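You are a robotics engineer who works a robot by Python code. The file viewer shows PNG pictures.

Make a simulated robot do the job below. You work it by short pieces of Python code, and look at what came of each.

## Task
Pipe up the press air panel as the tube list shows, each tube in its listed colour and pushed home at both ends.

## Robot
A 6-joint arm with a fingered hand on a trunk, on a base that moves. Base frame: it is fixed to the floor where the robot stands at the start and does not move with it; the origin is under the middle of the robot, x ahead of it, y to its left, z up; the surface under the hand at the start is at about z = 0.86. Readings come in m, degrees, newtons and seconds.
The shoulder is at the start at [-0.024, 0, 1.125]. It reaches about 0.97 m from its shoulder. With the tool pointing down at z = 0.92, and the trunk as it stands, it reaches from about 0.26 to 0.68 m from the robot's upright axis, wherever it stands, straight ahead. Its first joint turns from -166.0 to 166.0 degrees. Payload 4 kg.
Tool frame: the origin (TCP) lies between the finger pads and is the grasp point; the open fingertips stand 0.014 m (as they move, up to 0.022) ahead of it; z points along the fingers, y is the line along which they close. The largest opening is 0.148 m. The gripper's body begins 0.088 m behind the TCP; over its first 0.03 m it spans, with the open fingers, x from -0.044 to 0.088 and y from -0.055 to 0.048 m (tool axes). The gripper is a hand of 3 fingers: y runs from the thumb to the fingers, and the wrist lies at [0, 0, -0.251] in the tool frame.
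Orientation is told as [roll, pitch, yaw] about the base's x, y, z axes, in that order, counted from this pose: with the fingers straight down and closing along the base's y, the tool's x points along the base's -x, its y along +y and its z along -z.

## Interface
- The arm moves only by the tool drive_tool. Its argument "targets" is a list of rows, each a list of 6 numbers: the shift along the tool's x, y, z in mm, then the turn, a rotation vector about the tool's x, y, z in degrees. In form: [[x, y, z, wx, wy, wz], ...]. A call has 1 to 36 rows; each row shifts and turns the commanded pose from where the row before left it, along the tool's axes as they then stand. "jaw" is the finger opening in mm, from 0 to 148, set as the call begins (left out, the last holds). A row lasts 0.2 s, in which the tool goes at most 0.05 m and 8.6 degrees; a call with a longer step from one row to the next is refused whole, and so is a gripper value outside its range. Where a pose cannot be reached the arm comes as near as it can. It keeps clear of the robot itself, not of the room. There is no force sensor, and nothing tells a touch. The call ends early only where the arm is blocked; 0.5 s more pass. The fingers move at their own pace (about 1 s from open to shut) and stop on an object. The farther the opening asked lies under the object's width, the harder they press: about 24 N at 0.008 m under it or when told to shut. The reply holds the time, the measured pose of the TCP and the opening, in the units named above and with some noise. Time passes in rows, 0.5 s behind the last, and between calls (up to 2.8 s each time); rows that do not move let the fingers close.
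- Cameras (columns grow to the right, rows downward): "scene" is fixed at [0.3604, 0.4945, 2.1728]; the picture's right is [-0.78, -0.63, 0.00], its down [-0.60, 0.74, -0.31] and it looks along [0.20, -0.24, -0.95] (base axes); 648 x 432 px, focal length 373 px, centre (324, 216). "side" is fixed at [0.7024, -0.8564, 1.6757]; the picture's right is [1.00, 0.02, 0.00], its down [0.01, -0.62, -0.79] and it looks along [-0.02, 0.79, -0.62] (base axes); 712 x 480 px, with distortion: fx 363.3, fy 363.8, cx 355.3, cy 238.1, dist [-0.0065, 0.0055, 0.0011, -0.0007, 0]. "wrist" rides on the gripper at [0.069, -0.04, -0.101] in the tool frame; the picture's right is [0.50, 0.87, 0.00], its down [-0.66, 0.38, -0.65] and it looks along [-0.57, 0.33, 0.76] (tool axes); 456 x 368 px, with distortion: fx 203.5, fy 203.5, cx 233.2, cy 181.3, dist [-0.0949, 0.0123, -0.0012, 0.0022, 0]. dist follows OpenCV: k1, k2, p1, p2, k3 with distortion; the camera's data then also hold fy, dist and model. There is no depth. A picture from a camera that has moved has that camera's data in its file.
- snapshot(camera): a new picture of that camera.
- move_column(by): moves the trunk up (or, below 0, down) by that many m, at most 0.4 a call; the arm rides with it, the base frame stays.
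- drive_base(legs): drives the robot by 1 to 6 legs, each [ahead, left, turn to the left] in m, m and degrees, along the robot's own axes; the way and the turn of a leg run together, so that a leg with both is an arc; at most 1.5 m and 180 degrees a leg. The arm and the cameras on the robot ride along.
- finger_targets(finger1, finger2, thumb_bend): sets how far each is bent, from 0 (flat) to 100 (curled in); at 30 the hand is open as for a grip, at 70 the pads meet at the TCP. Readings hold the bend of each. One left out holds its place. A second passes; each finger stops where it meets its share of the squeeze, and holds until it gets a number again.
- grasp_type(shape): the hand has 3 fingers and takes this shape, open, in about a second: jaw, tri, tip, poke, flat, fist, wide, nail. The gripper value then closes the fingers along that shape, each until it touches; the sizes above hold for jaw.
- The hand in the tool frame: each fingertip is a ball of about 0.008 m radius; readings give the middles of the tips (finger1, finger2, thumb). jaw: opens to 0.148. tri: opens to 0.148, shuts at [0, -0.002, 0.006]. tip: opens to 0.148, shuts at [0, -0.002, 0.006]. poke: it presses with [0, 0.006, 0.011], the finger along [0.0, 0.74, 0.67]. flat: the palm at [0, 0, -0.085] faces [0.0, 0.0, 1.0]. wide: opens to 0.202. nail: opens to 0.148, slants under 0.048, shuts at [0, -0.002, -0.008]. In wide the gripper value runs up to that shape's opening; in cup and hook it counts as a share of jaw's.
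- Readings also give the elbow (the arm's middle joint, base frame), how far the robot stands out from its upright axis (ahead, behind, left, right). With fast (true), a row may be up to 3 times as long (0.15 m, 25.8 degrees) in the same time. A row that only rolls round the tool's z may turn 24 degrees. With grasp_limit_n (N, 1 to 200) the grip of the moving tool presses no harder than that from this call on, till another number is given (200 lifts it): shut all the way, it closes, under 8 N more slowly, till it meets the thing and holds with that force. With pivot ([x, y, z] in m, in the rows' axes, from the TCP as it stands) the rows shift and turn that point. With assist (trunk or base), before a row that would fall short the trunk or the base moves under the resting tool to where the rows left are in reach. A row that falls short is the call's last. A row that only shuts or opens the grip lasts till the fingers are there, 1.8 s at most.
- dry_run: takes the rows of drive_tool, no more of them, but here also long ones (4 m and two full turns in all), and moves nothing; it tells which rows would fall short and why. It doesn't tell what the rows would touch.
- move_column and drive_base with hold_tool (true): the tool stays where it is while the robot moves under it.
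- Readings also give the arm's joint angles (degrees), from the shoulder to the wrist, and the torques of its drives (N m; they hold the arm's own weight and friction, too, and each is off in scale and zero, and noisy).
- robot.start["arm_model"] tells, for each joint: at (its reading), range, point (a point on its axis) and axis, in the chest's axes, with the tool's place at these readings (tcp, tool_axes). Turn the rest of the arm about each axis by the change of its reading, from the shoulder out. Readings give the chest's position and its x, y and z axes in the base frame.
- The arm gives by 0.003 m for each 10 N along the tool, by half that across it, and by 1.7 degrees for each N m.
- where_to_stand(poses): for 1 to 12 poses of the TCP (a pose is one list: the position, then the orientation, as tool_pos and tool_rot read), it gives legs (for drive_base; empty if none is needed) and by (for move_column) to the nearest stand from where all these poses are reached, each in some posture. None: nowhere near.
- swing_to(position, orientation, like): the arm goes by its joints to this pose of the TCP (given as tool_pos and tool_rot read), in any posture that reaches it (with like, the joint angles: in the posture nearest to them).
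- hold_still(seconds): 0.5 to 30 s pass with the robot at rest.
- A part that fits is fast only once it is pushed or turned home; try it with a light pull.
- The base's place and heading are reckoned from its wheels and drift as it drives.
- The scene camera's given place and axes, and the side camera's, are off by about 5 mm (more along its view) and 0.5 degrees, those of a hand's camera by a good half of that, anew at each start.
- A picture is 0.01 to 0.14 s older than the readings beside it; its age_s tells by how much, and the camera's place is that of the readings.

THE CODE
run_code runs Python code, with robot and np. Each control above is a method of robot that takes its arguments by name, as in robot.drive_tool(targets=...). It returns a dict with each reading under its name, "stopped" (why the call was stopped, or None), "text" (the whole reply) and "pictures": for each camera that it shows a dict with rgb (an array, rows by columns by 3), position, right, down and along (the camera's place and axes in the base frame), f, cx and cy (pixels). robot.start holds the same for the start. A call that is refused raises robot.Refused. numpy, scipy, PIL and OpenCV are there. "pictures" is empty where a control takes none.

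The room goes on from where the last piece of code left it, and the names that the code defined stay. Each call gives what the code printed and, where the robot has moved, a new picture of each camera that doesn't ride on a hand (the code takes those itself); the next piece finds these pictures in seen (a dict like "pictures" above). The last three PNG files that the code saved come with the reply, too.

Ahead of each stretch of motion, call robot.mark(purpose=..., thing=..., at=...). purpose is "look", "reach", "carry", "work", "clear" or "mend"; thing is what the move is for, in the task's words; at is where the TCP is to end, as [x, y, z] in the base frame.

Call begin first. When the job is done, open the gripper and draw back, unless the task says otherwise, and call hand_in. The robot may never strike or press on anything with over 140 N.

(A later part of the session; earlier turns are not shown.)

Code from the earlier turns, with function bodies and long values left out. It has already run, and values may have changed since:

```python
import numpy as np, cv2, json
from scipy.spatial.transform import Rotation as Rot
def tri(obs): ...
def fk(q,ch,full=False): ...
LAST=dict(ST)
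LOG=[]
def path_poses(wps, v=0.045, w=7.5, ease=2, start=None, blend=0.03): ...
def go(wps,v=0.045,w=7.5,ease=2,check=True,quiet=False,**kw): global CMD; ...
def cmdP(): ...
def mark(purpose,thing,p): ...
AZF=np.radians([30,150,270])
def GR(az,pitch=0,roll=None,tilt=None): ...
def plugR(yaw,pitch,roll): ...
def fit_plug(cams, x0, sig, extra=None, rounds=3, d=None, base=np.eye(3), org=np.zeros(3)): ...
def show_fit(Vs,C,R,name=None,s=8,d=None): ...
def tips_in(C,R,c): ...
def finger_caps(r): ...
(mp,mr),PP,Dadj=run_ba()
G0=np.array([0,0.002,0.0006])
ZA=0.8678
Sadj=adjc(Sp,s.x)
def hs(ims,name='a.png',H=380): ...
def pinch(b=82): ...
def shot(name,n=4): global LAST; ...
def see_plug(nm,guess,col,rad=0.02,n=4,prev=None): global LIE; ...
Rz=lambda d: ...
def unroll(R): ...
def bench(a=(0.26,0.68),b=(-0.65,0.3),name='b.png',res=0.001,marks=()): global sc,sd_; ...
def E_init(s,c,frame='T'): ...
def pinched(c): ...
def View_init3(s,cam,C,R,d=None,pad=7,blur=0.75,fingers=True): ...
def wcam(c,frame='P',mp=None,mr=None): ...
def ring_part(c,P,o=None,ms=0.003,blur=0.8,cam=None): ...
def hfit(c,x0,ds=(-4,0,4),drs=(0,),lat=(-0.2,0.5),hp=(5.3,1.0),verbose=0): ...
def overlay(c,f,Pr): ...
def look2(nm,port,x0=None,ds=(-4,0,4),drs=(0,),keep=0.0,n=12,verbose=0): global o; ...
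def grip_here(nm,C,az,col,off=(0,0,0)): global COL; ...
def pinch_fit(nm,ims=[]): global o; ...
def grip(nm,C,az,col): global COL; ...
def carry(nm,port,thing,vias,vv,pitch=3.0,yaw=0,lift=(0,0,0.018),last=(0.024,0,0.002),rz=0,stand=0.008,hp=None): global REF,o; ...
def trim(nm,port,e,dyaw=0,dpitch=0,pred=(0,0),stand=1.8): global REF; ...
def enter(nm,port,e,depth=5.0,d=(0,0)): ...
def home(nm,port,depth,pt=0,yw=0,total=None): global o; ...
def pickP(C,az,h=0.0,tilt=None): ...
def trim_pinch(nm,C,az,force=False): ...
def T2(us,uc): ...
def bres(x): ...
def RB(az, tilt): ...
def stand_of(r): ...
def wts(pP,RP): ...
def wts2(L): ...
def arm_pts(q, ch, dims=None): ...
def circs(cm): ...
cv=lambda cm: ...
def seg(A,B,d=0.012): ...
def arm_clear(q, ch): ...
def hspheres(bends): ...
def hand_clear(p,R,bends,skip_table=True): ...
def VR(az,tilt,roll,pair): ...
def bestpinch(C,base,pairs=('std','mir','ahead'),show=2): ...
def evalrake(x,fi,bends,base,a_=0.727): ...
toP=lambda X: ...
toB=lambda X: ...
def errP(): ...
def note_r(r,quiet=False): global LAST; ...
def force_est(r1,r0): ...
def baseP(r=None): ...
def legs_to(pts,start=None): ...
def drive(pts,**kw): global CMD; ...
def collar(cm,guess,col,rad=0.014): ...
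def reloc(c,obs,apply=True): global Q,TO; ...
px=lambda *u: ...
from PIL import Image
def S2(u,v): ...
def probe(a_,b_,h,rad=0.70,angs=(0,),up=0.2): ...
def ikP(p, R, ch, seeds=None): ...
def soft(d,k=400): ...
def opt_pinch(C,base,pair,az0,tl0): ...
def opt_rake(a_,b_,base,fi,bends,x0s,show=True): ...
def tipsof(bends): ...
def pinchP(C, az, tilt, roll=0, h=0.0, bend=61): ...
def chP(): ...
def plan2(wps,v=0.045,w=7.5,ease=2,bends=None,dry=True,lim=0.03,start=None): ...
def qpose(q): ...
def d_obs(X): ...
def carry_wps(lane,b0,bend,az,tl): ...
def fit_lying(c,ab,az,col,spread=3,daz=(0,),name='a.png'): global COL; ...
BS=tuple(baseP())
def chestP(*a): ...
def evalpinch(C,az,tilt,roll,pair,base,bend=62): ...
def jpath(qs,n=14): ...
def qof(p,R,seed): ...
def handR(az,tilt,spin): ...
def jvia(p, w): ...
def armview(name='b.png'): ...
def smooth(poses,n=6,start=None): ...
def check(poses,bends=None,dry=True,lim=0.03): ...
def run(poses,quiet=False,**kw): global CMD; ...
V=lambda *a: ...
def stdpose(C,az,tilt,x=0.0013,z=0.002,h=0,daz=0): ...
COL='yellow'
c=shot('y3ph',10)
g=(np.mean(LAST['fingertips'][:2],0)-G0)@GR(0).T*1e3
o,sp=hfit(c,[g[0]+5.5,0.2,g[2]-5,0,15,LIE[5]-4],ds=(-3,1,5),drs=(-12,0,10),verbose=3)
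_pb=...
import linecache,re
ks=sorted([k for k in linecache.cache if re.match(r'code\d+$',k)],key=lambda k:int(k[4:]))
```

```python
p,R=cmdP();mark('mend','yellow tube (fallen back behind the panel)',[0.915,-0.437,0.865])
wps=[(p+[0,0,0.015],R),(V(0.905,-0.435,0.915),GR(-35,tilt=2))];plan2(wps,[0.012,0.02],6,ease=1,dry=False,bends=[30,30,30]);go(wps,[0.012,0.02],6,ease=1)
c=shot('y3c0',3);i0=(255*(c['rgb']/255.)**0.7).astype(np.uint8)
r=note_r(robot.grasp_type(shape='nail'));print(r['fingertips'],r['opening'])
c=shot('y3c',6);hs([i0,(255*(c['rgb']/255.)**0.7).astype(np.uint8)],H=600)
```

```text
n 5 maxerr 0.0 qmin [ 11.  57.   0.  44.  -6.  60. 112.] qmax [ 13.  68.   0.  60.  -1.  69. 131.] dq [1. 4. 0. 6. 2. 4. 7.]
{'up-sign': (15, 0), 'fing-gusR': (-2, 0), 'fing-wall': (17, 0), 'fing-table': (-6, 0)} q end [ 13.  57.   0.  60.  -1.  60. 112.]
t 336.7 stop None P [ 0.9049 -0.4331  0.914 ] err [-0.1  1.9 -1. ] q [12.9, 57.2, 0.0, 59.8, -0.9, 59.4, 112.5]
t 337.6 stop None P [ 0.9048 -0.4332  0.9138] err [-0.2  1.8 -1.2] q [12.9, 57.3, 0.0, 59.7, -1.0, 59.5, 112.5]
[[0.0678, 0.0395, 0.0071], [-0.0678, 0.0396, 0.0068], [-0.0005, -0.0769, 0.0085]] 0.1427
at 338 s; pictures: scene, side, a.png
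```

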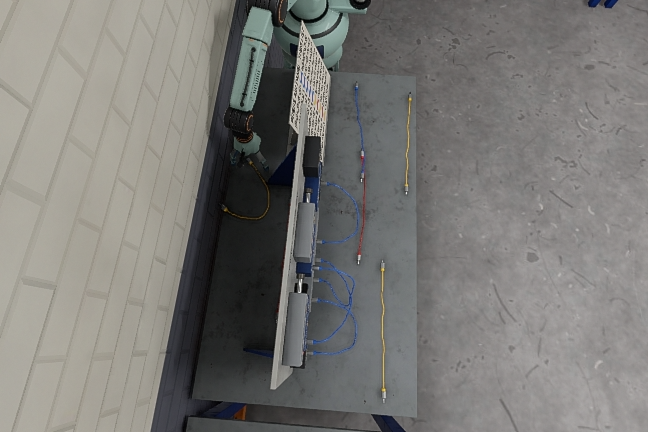

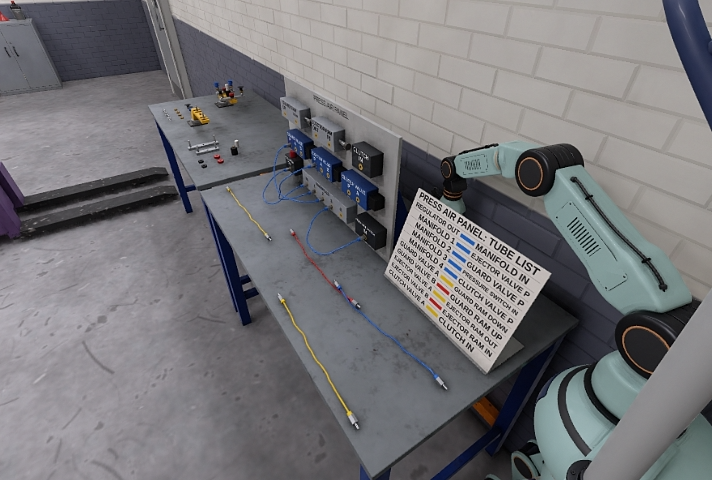

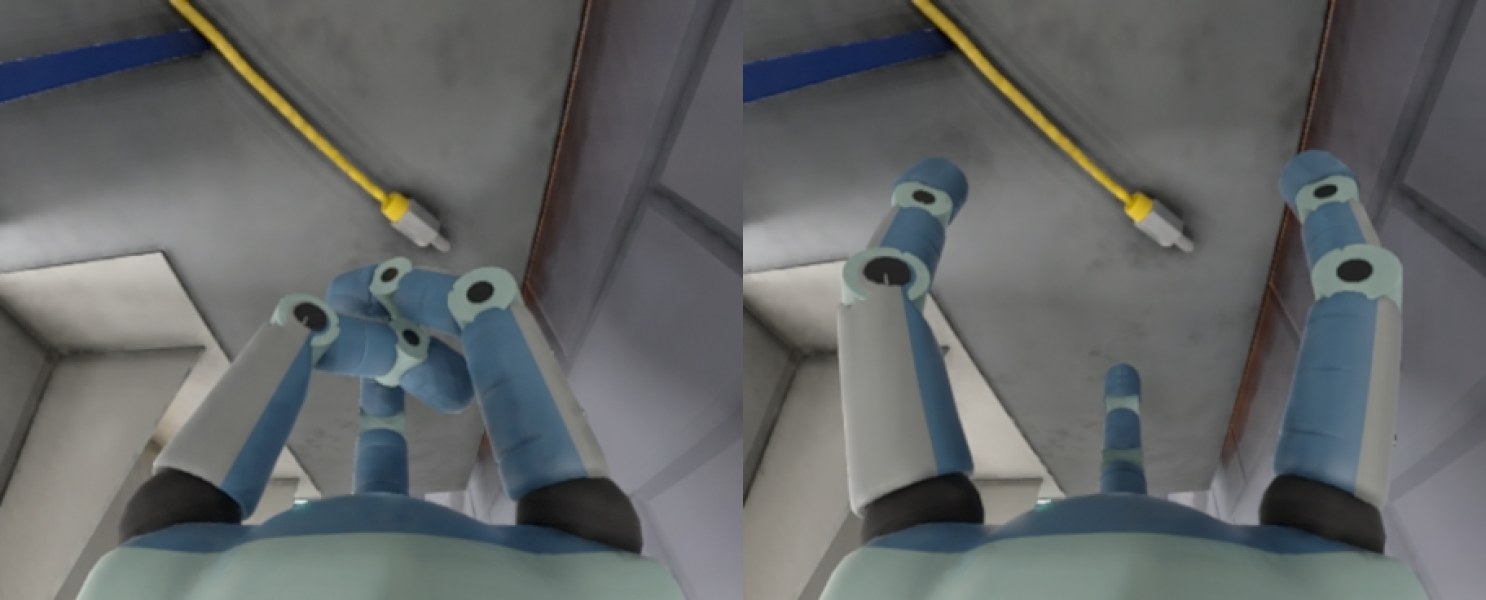

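```python
x,im1=fit_lying(c,(0.9085,-0.4275),-48,'yellow',spread=2,daz=(-8,0,8))
def nailP(x,z,xc=0.0125,yo=0.003):
    Rp=plugR(x[3],0,0);R=GR(x[3]+90,tilt=0);p=x[:3]*1e-3+Rp@[xc,0,0]+R[:,1]*yo;p[2]=z;return p,R
XY=x.copy();ph,Rh=nailP(XY,0.895)
wps=[(ph+[0,0,0.008],Rh),(ph,Rh)];plan2(wps,[0.02,0.01],8.3,ease=1,bends=[50,50,50])
go(wps,[0.02,0.01],8.3,ease=1,jaw=28,grasp_limit_n=6);print(LAST['fingertips'],LAST['opening'])
c=shot('y3d',6);hs([im1,(255*(c['rgb']/255.)**0.7).astype(np.uint8)],H=700)
```

```text
[ 917.6 -428.7  867.7  -45.     1.4   22. ] 0.45
[ 917.6 -428.7  867.8  -45.     1.4   21.8] 0.45
[ 917.6 -428.6  867.8  -45.     1.5   21.9] 0.45
n 12 maxerr 0.0 qmin [13. 57.  0. 59. -1. 58. 29.] qmax [ 16.  59.   0.  60.   1.  59. 108.] dq [0. 0. 0. 0. 0. 0. 8.]
{'wr-wall': (11, 11), 'fing-wall': (13, 11), 'fing-table': (20, 11)} q end [16. 59.  0. 59.  1. 58. 29.]
every row is in reach
fingertips at the last pose, as now bent (base frame): [[0.979, 0.23, 0.888], [1.112, 0.199, 0.888], [1.018, 0.101, 0.888]]
t 340.4 stop None P [ 0.9275 -0.4356  0.8942] err [-1.  -0.2 -0.8] q [15.4, 59.2, 0.0, 59.3, 1.1, 57.1, 29.1]
[[0.0193, 0.0101, -0.0078], [-0.0187, 0.0117, -0.0081], [0.0, -0.0225, -0.0077]] 0.0278
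at 340 s; pictures: scene, side, a.png
```

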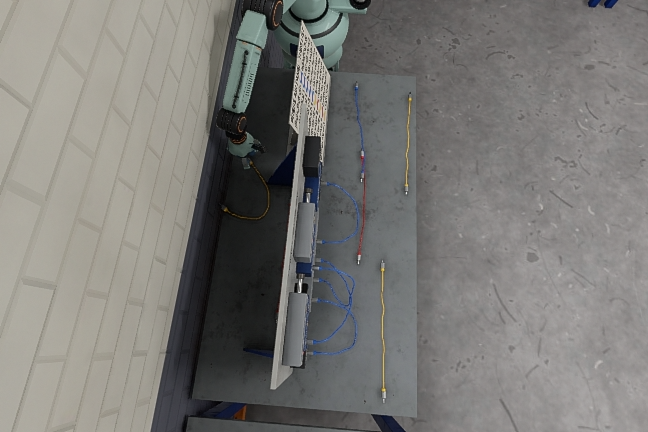

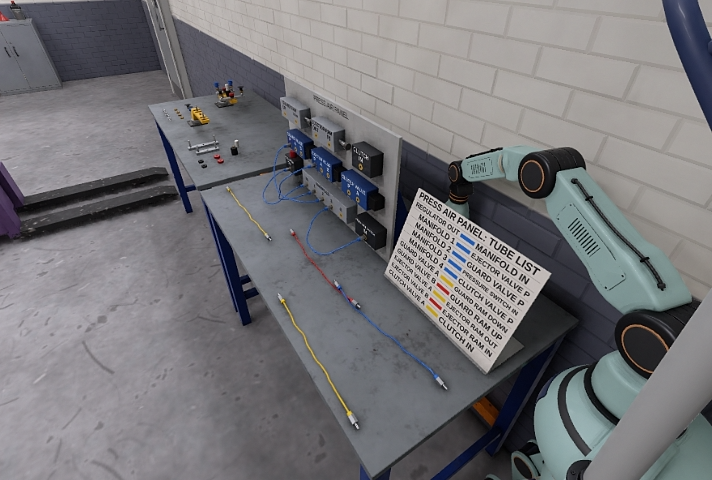

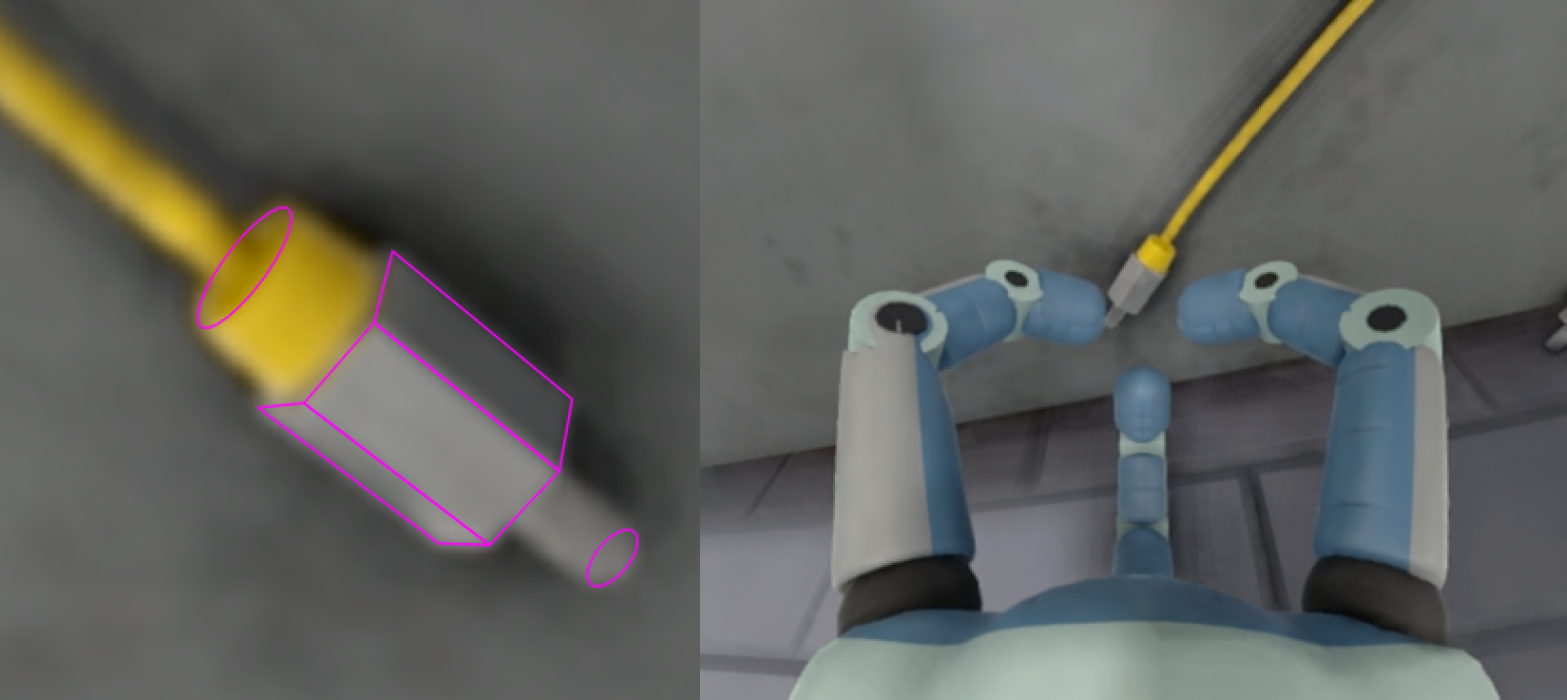

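```python
_fc=finger_caps
def finger_caps(r):
    if r.get('shape')!='nail' or r['opening']>0.06:return _fc(r)
    caps=[]
    for t,az in zip(np.array(r['fingertips']),AZF):
        e=np.array([np.cos(az),np.sin(az),0]);rr=t@e;dip=t+e*0.022+[0,0,-0.005];pip=e*(0.058+(rr-0.022)*0.5)+[0,0,-0.045]
        caps+=[(t,dip,0.0088),(dip,pip,0.0098),(pip,e*0.036+[0,0,-0.088],0.011)]
    return caps
x,im1=fit_lying(c,XY[:2]*1e-3,XY[3],'yellow',spread=1);XY=(x+XY)/2
pt,Rt=nailP(XY,0.8615,yo=0.0035);e=errP()*[1,1,0]*0.7;r0=LAST
go([(pt-e+[0,0,0.012],Rt),(pt-e,Rt)],[0.012,0.005],6,ease=1,jaw=33)
c=shot('y3e',6);print(np.round(force_est(LAST,r0),1),LAST['fingertips']);print(tips_in(XY[:3]*1e-3,plugR(XY[3],0,0),c))
hs([(255*(c['rgb']/255.)**0.7).astype(np.uint8)[100:240,140:330]],H=800)
```

```text
[ 917.2 -429.2  867.9  -46.2    1.1   20.9] 0.36
[ 917.1 -429.2  867.9  -46.2    1.1   21.1] 0.36
[ 917.2 -429.2  867.8  -46.2    1.4   21.2] 0.36
t 341.8 stop None P [ 0.9286 -0.4367  0.8603] err [-0.5 -1.6 -1.2] q [15.4, 62.5, 0.0, 58.4, 1.1, 54.8, 29.6]
[-0.1  0.  -0. ] [[0.0216, 0.0118, -0.0082], [-0.0208, 0.0117, -0.0078], [-0.0004, -0.0256, -0.0083]]
[[ -8.9  14.8   1.1]
 [ 33.5  14.5   0.9]
 [ 12.9 -22.7   1.1]]
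at 342 s; pictures: scene, side, a.png
```

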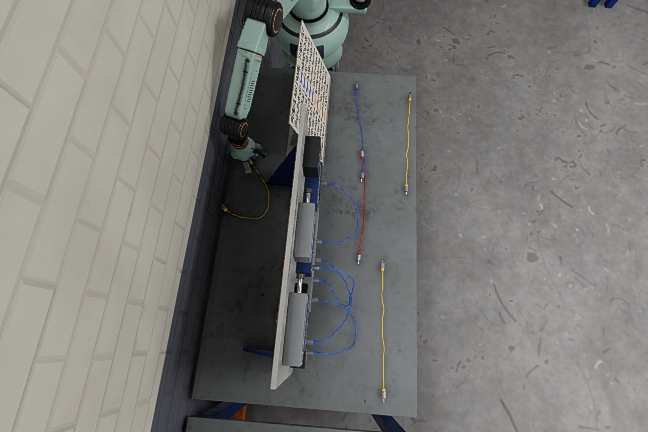

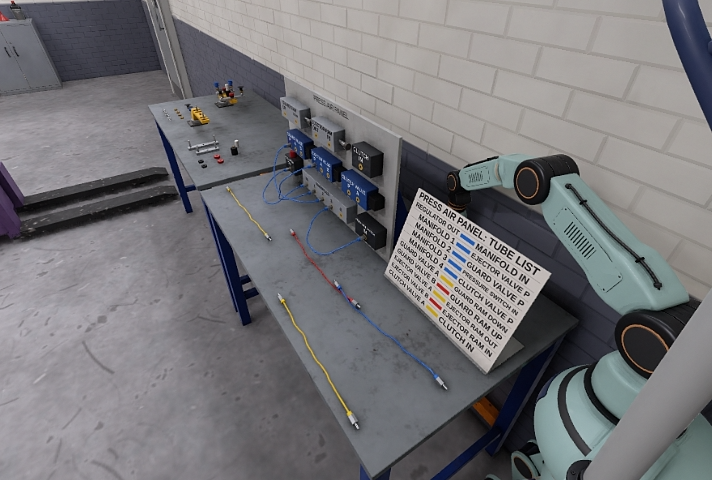

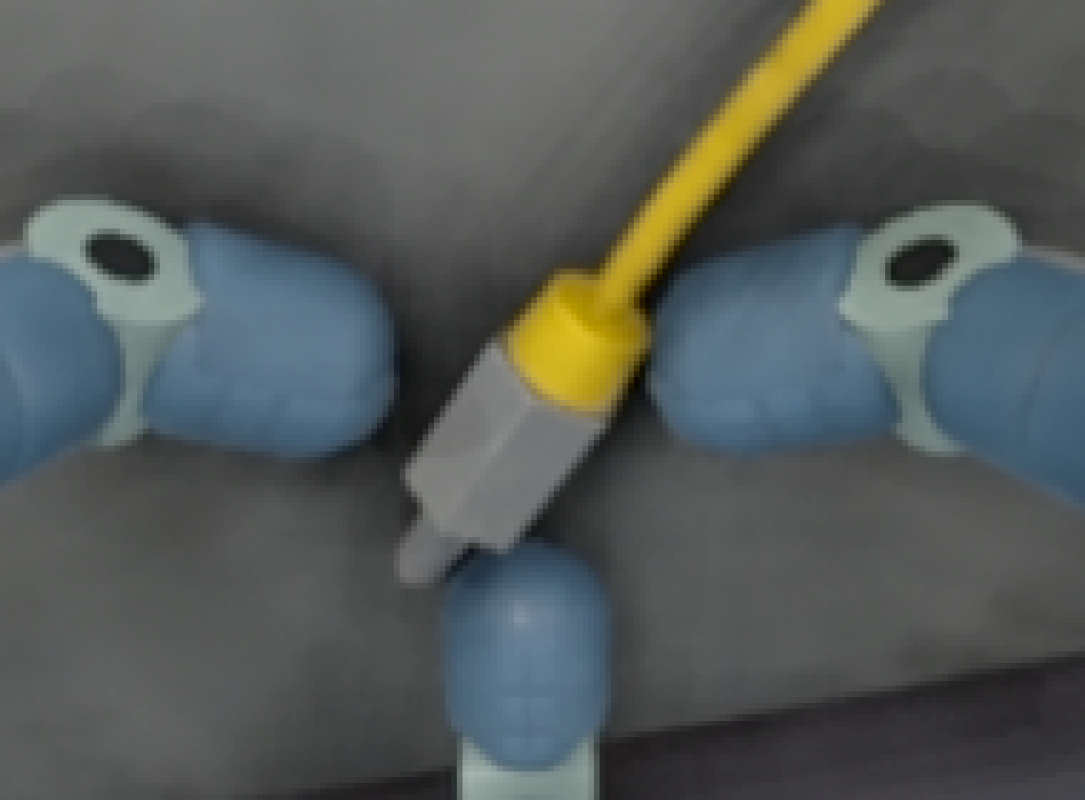

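```python
p,R=cmdP();r0=LAST
go([(p+[0,0,-0.0012],R)],0.005,ease=1);print(np.round(force_est(LAST,r0),1))
r=note_r(robot.drive_tool(targets=[[0]*6],jaw=0,grasp_limit_n=6));print(r['fingertips'],r['opening'])
c=shot('y3f',6);print(tips_in(XY[:3]*1e-3,plugR(XY[3],0,0),c))
hs([(255*(c['rgb']/255.)**0.7).astype(np.uint8)[100:240,140:330]],H=800)
```

```text
t 342.2 stop None P [ 0.9286 -0.4343  0.86  ] err [-0.5  0.8 -0.3] q [15.4, 62.7, 0.0, 58.0, 1.1, 54.9, 29.6]
[-0.4 -0.3  0.6]
t 343.3 stop None P [ 0.9286 -0.4344  0.86  ] err [-0.5  0.6 -0.3] q [15.4, 62.7, 0.0, 58.1, 1.1, 54.9, 29.6]
[[0.0119, 0.0078, -0.0091], [-0.013, 0.0084, -0.0089], [-0.0001, -0.0178, -0.0086]] 0.0192
[[  0.4  11.5   1. ]
 [ 25.3  12.1   0.8]
 [ 12.3 -14.1   0.4]]
at 344 s; pictures: scene, side, a.png
```

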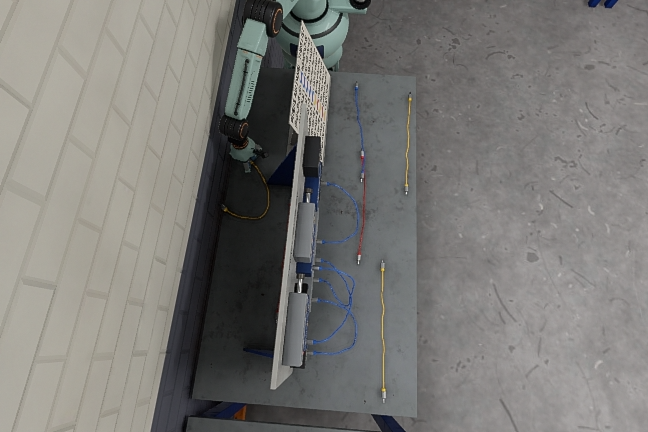

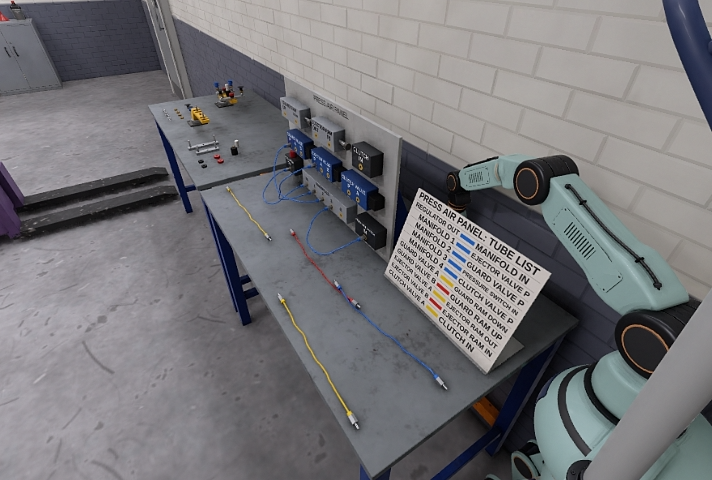

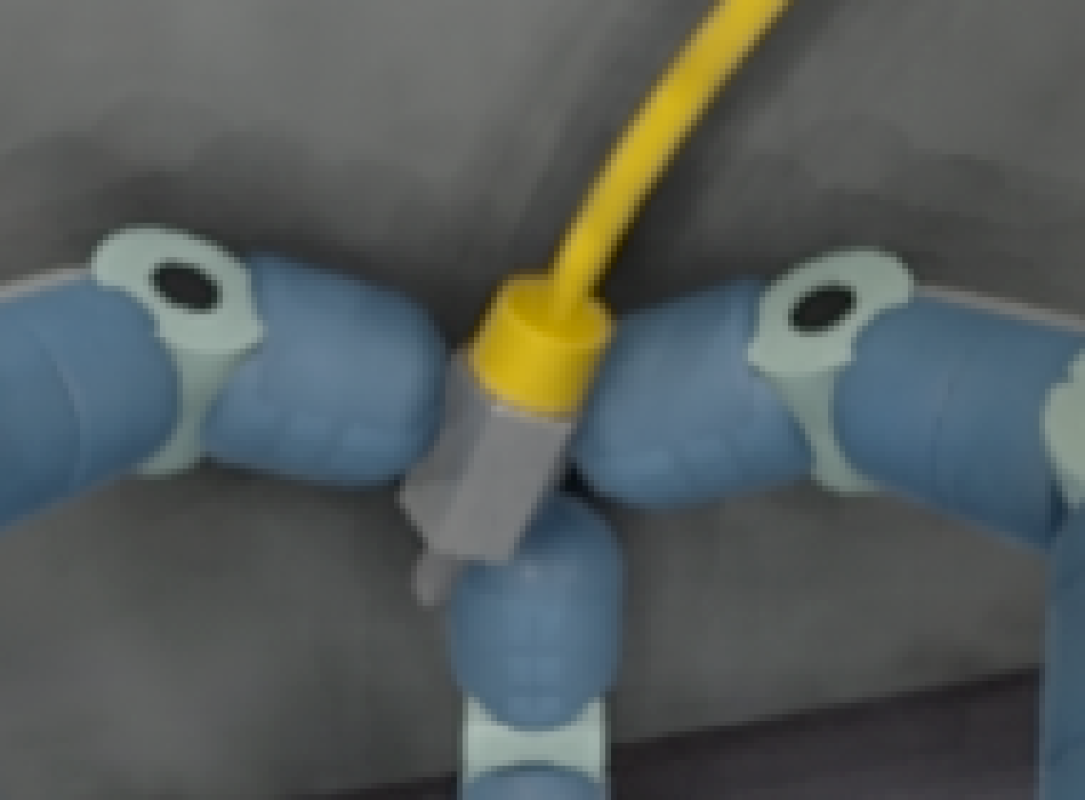

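```python
p,R=cmdP();mark('carry','yellow tube (to the front of the bench)',[0.40,-0.76,0.865])
go([(p+[0,0,0.02],R),(p+[-0.01,0.005,0.06],R)],[0.008,0.016],ease=1)
c=shot('y3g',6);print(LAST['fingertips'],LAST['opening'])
hs([(255*(c['rgb']/255.)**0.7).astype(np.uint8)[100:240,140:330],c['rgb']],H=600)
```

```text
t 345.4 stop None P [ 0.9187 -0.4293  0.9201] err [-0.4  0.8 -0.2] q [14.5, 57.6, 0.0, 57.8, 1.0, 60.1, 30.7]
[[0.0123, 0.0067, -0.0085], [-0.0131, 0.0073, -0.0087], [-0.0001, -0.0178, -0.0086]] 0.0171
at 345 s; pictures: scene, side, a.png
```

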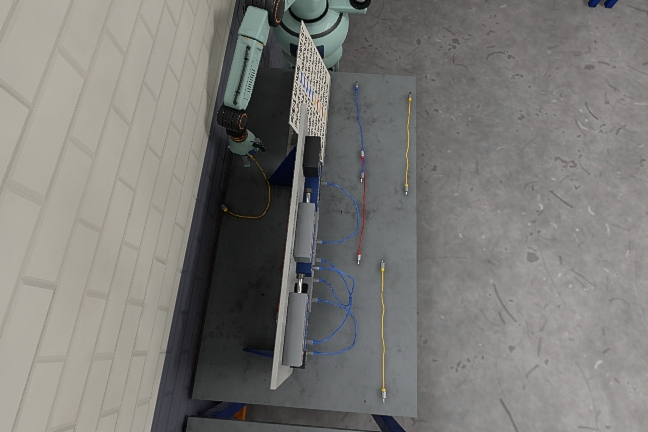

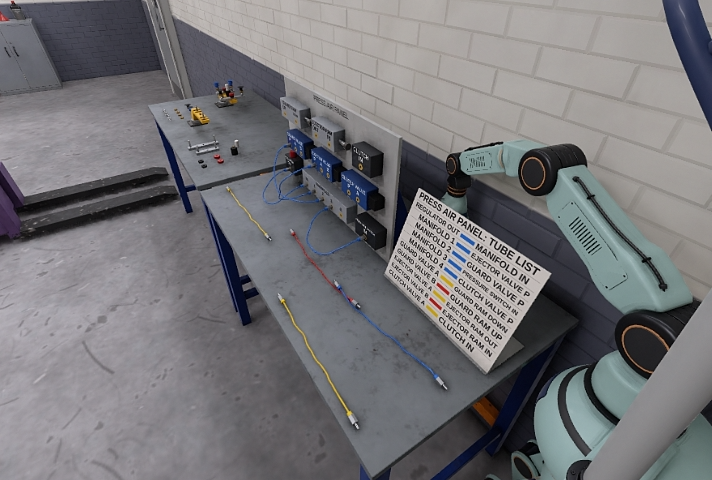

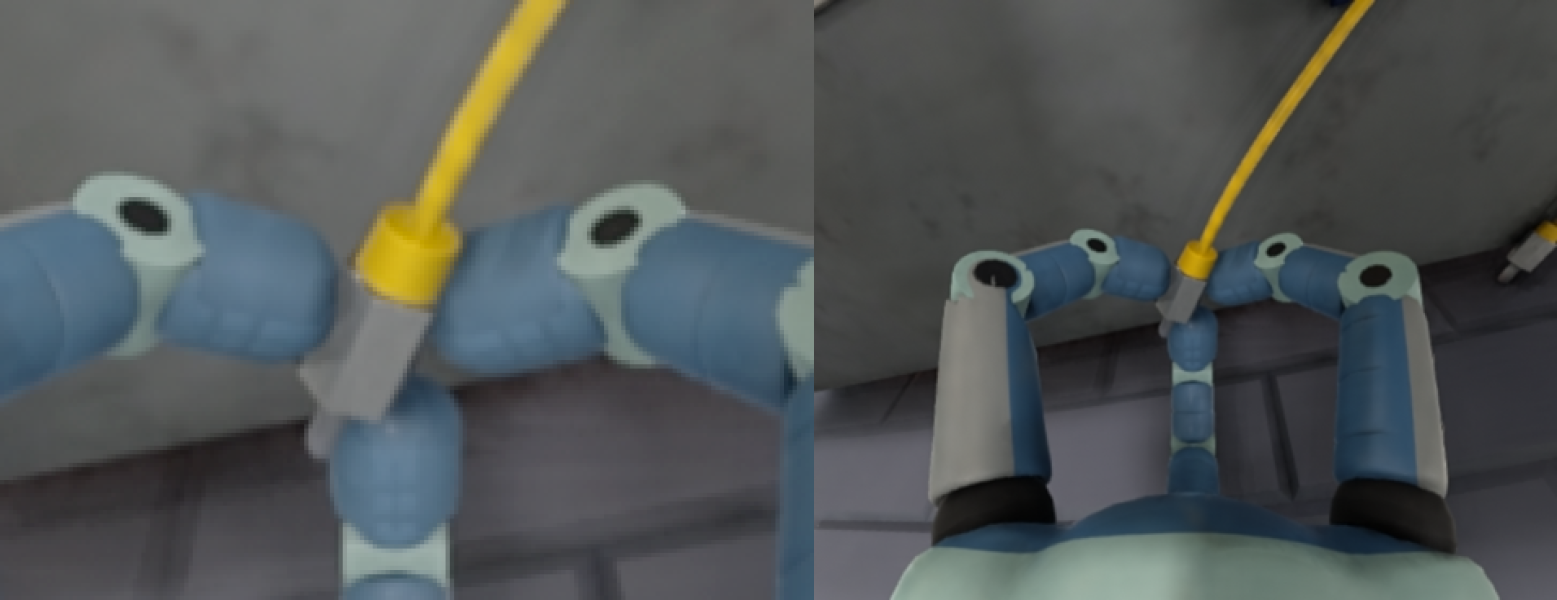

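```python
def fit_tool(c,C0,az0,col,name='a.png'):
    global COL
    COL=col;t=wcam(c,'T');t.pop('src',None);B=np.diag([1,-1,-1.]);out=[]
    for dz in(0,4,8):
        for pt_ in(0,-12):
            for ro in(0,20,40):
                out.append(fit_plug([t],np.r_[C0[0],C0[1],C0[2]+dz,az0,pt_,ro],(5,5,5,30,30,60),rounds=3,base=B))
    out.sort(key=lambda q:q[1])
    for b in out[:4]:print(np.round(b[0],1),round(b[1],2),'tips rel. plug',np.round((np.array(c['r']['fingertips'])-b[3][0])@unroll(b[3][1])*1e3,1).tolist() if 0 else np.round((np.array(c['r']['fingertips'])-b[3][0])@B@plugR(b[0][3],b[0][4],0)*1e3,1).tolist())
    b=out[0];show_fit(b[2],*b[3],name=name);return b
b=fit_tool(c,(12,6,8),172,'yellow')
```

```text
[ 11.5   5.9   7.5 188.5   4.5  26.5] 0.42 tips rel. plug [[1.1, 12.6, 0.9], [26.3, 9.4, -0.9], [9.8, -13.5, 0.3]]
[ 10.3   5.3   5.6 188.3   5.2  25.4] 0.43 tips rel. plug [[0.0, 12.1, 2.9], [25.2, 9.1, 0.8], [8.7, -13.9, 2.2]]
[ 11.6   5.9   7.6 188.6   4.4  26.6] 0.43 tips rel. plug [[1.2, 12.6, 0.8], [26.4, 9.4, -1.0], [9.8, -13.5, 0.2]]
[  9.9   5.    5.  188.3   5.6  26.1] 0.44 tips rel. plug [[-0.4, 11.9, 3.6], [24.8, 8.8, 1.3], [8.3, -14.1, 2.8]]
at 345 s; pictures: a.png
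```

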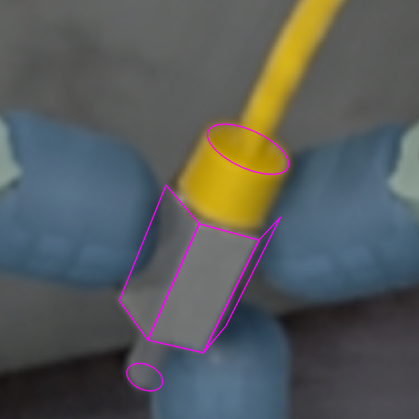

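```python
def NR(yaw,azh,t):return Rot.from_rotvec(np.radians(t)*(Rz(azh)@[0,-1,0])).as_matrix()@GR(yaw,tilt=0)
print(np.round(NR(45,90,60)[:,2],2))
A1=[(V(0.89,-0.39,1.05),NR(50,85,12)),(V(0.885,-0.36,1.16),NR(58,85,26)),(V(0.885,-0.36,1.29),NR(66,85,42)),(V(0.88,-0.40,1.45),NR(74,85,58)),(V(0.85,-0.53,1.60),NR(80,87,68))]
P1=smooth(path_poses(A1,[0.04,0.035,0.025,0.048,0.048],8,ease=0.01))
A2=[(V(0.79,-0.57,1.64),NR(84,92,70)),(V(0.69,-0.57,1.63),NR(88,102,68)),(V(0.52,-0.46,1.45),NR(78,113,60)),(V(0.448,-0.36,1.31),NR(62,116,52))]
P2=smooth(path_poses(A2,[0.045,0.048,0.048,0.045],8,ease=0.01,start=P1[-1]),start=P1[-1])
print(len(P1),len(P2));qs,es=check(P1+P2,bends=[64,64,64]);print(np.round(qs[::6]))
if es.max()<0.001:
    run(P1);print(LAST['fingertips'],LAST['opening'])
    c=shot('y3top',1);hs([c['rgb']],H=736)
```

```text
[ 0.    0.87 -0.5 ]
25 19
n 44 maxerr 0.0 qmin [-23. -12.   0.  58.   1.  31. -13.] qmax [18. 57.  0. 80. 21. 60. 48.] dq [6. 5. 0. 3. 4. 3. 6.]
{'wr-wall': (22, 0)} q end [-23.  28.   0.  64.   3.  32.  48.]
every row is in reach
[[ 15.  57.   0.  58.   1.  60.  30.]
 [ 12.  42.   0.  62.   3.  55.  24.]
 [ 13.  27.   0.  67.   7.  45.  11.]
 [ 15.   6.   0.  74.  15.  39.  -6.]
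 [ 18.  -8.   0.  74.  21.  44. -13.]
 [  1. -12.   0.  75.  12.  46.   1.]
 [-20.   4.   0.  80.   1.  33.  31.]
 [-23.  27.   0.  65.   3.  32.  47.]]
t 351.0 stop None P [ 0.8477 -0.5299  1.5991] err [-2.3  0.1 -0.9] q [17.3, -8.2, 0.0, 74.5, 20.2, 43.6, -12.3]
[[0.0126, 0.0068, -0.0081], [-0.0143, 0.0085, -0.0093], [-0.0001, -0.0178, -0.0086]] 0.0169
at 355 s; pictures: scene, side, a.png
```

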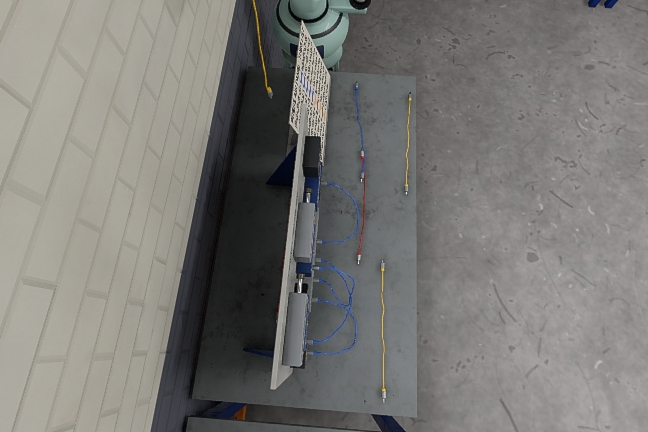

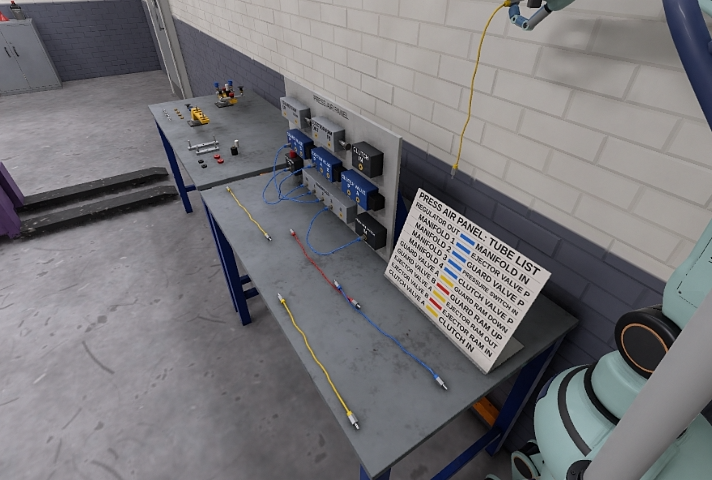

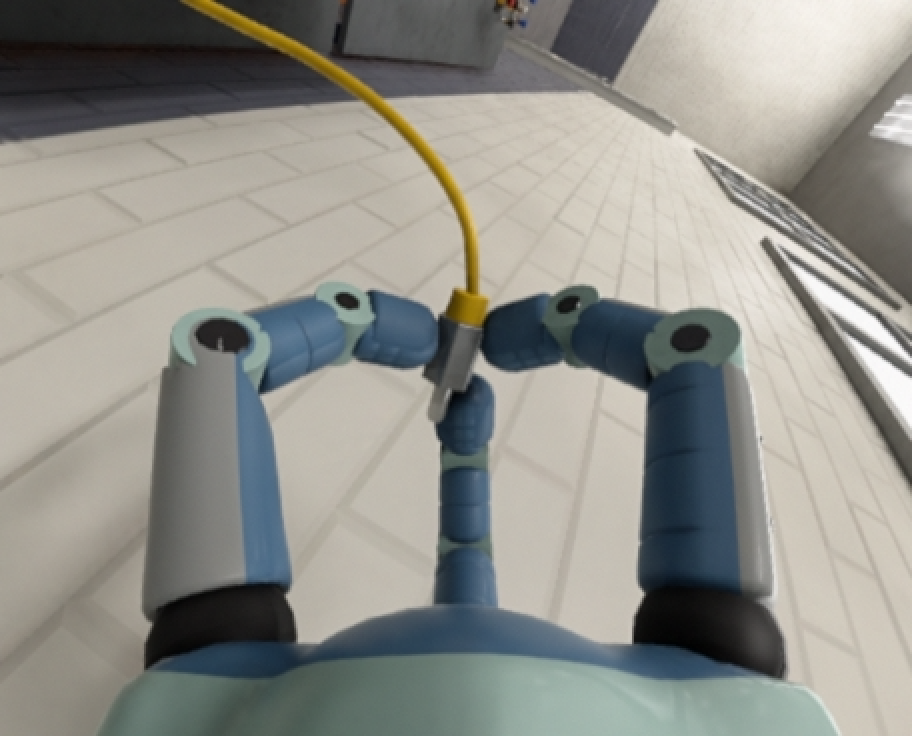

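```python
X,_=tri([(Sadj,(268.5,90)),(Dadj,(454.5,166))]);print('free collar',np.round(X,3),'offset',np.round(X-cmdP()[0],3))
run(P2);print(LAST['fingertips'],LAST['opening'])
```

```text
free collar [ 0.803 -0.502  1.223] offset [-0.047  0.028 -0.377]
t 361.9 stop None P [ 0.4458 -0.3616  1.309 ] err [-2.2 -1.6 -1. ] q [-23.0, 27.9, 0.0, 64.5, 2.7, 31.6, 48.0]
[[0.0132, 0.0063, -0.009], [-0.0123, 0.0067, -0.0095], [-0.0001, -0.0178, -0.0086]] 0.0178
at 362 s; pictures: scene, side
```

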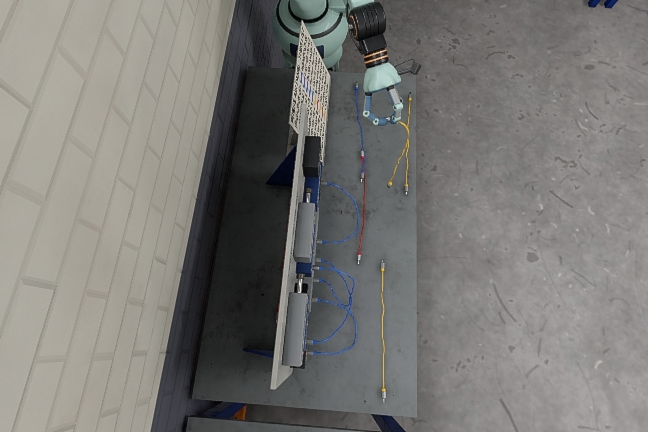

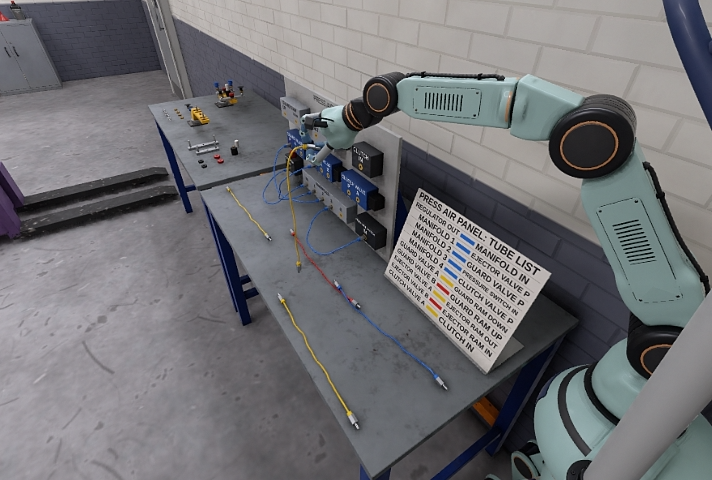

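```python
X,_=tri([(Sadj,(389.5,183.5)),(Dadj,(298,263))]);print('free collar',np.round(X,3),'offset',np.round(X-cmdP()[0],3))
A3=[(V(0.448,-0.362,1.275),NR(60,116,50)),(V(0.442,-0.39,1.235),NR(56,116,45)),(V(0.415,-0.56,1.10),NR(38,120,26)),(V(0.398,-0.725,0.925),NR(14,125,4)),(V(0.395,-0.765,0.885),NR(10,125,0)),(V(0.395,-0.77,0.869),NR(10,125,0))]
P3=path_poses(A3,[0.02,0.025,0.04,0.038,0.02,0.008],8);qs,es=check(P3,bends=[64,64,64]);print(np.round(qs[::5]))
if es.max()<0.001 and abs(X[0]-0.39)<0.03:
    run(P3);c=shot('y3dn',2);hs([c['rgb']],H=736);bench(a=(0.26,0.64),b=(-0.88,0.02),res=0.00065)
```

```text
free collar [ 0.389 -0.342  0.952] offset [-0.059  0.018 -0.358]
n 23 maxerr 0.0 qmin [-49.  22.   0.  65. -12.  26.  48.] qmax [-23.  40.   0. 112.   3.  32. 136.] dq [2. 2. 0. 5. 3. 1. 7.]
{'fing-table': (-6, 22)} q end [-49.  40.   0. 112.  -7.  26. 136.]
every row is in reach
[[-23.  28.   0.  65.   3.  32.  48.]
 [-27.  25.   0.  80.  -4.  30.  66.]
 [-36.  22.   0. 100. -10.  30.  96.]
 [-44.  31.   0. 109. -10.  30. 125.]
 [-49.  39.   0. 111.  -7.  27. 135.]]
t 366.9 stop None P [ 0.393  -0.7697  0.8685] err [-2.   0.3 -0.5] q [-49.2, 40.2, 0.0, 111.1, -7.3, 26.2, 135.6]
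at 367 s; pictures: scene, side, a.png, b.png
```

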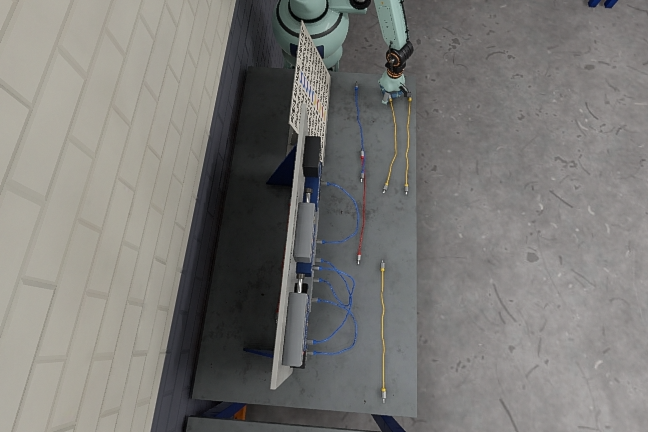

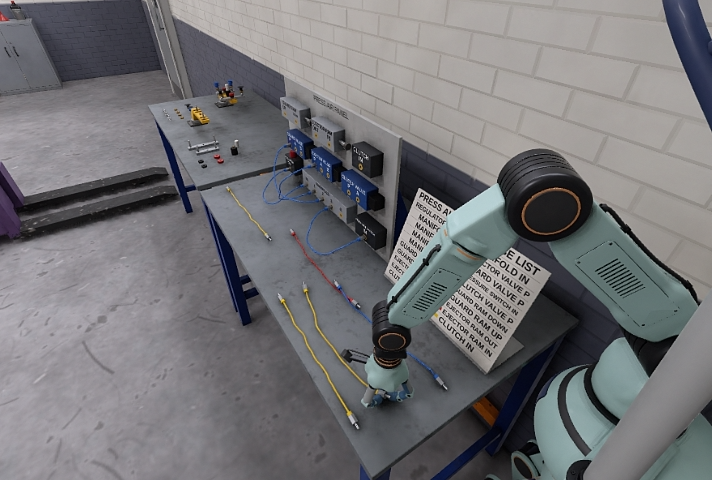

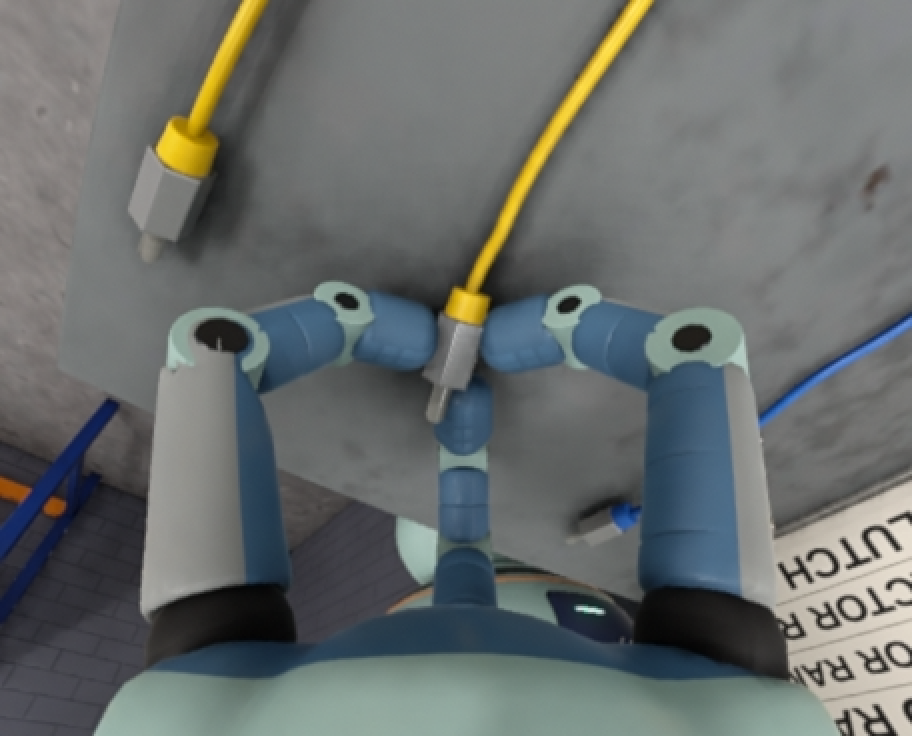

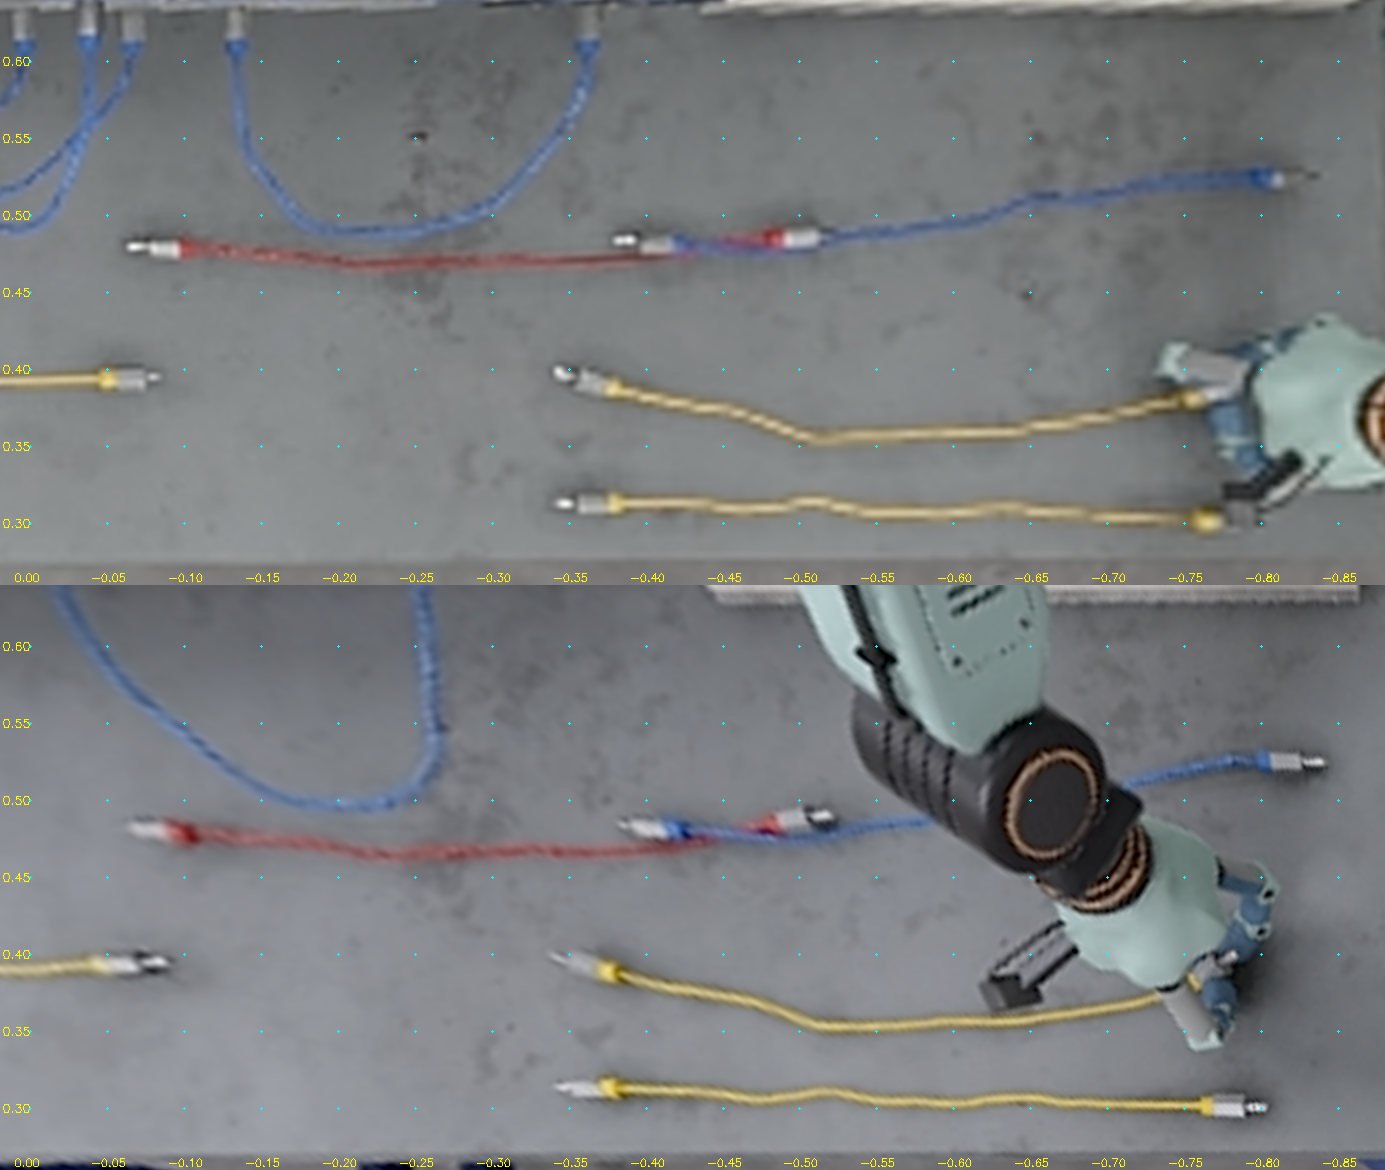

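```python
p,R=cmdP();go([(p+[0,0,-0.005],R)],0.006,ease=1,quiet=True)
mark('clear','yellow tube',p+[0,0,0.05])
r=note_r(robot.drive_tool(targets=[[0]*6],jaw=44));print(r['fingertips'])
PL=np.linspace([0.744,-0.263,ZA],[0.744,-0.288,ZA],6)
def rakeP(T,az,tl,sp,bd=30):
    R=handR(az,tl,sp);return np.array(T)-R@np.array(tipsof([100,bd,100])[1]),R
def evalrake(x,fi,bends,base,a_=0.72):
    az,tl,sp,b_=x[:4];bends=list(bends)
    p,R=rakeP([a_,b_,0.8698],az,tl,sp,bends[1]);ch=chestP(*base)
    q,e=ikP(p,R,ch);d=arm_clear(q,ch);hc,fz=hand_clear(p,R,bends);d.update(hc);P_=fk(q,ch,True)[2];d['reach']=0.728-np.linalg.norm(P_[4]-P_[1])-10*e
    S,nf=hspheres(bends);other=np.ones(nf,bool);other[fi*12:fi*12+4]=False;d['oth-table']=fz[other].min()+0.018;d['own']=fz[fi*12+3]+0.025
    d['fing-panel']+=0.008;X=p+S[:nf,:3]@R.T;d['plug']=(np.linalg.norm(X[:,None]-PL[None],axis=2).min(1)-S[:nf,3]-0.0075).min()+0.012
    return min(d.values()),d,q,p,R
for bd in(30,-1):
    for b_ in(-0.275,-0.265):
        opt_rake(0.72,b_,BS,1,[100,bd,100],[(122,55,185),(114,65,180)])
```

```text
t 368.7 stop None P [ 0.3943 -0.7688  0.8624] err [-0.7  1.2 -1.6] q [-49.0, 40.9, 0.0, 111.1, -7.4, 25.5, 135.5]
[[0.0262, 0.0143, -0.008], [-0.0262, 0.0156, -0.0077], [-0.0001, -0.0296, -0.0076]]
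b -0.275 8 [127.  56. 191.] tcp [ 0.776 -0.22   0.895] wr [ 0.901 -0.385  1.037] {'up-sign': 10, 'fing-panel': 28, 'hand-gusR': 8, 'reach': 9, 'oth-table': 29, 'plug': 14} [ 12.  84.   0.  26.  65.  44. 102.]
b -0.265 10 [125.  59. 187.] tcp [ 0.776 -0.212  0.9  ] wr [ 0.901 -0.388  1.028] {'up-sign': 10, 'fing-panel': 28, 'hand-gusR': 10, 'reach': 11, 'oth-table': 28, 'plug': 14} [12. 83.  0. 28. 73. 42. 92.]
b -0.275 11 [122.  68. 180.] tcp [ 0.784 -0.199  0.916] wr [ 0.906 -0.398  1.009] {'up-sign': 12, 'fing-panel': 28, 'hand-gusR': 15, 'reach': 15, 'oth-table': 29, 'plug': 11} [13. 83.  0. 32. 91. 41. 69.]
b -0.265 11 [122.  75. 172.] tcp [ 0.778 -0.195  0.931] wr [ 0.905 -0.401  0.998] {'up-sign': 12, 'fing-panel': 28, 'hand-gusR': 16, 'reach': 16, 'oth-table': 28, 'plug': 11} [ 13.  84.   0.  33. 101.  44.  54.]
at 369 s; pictures: scene, side
```

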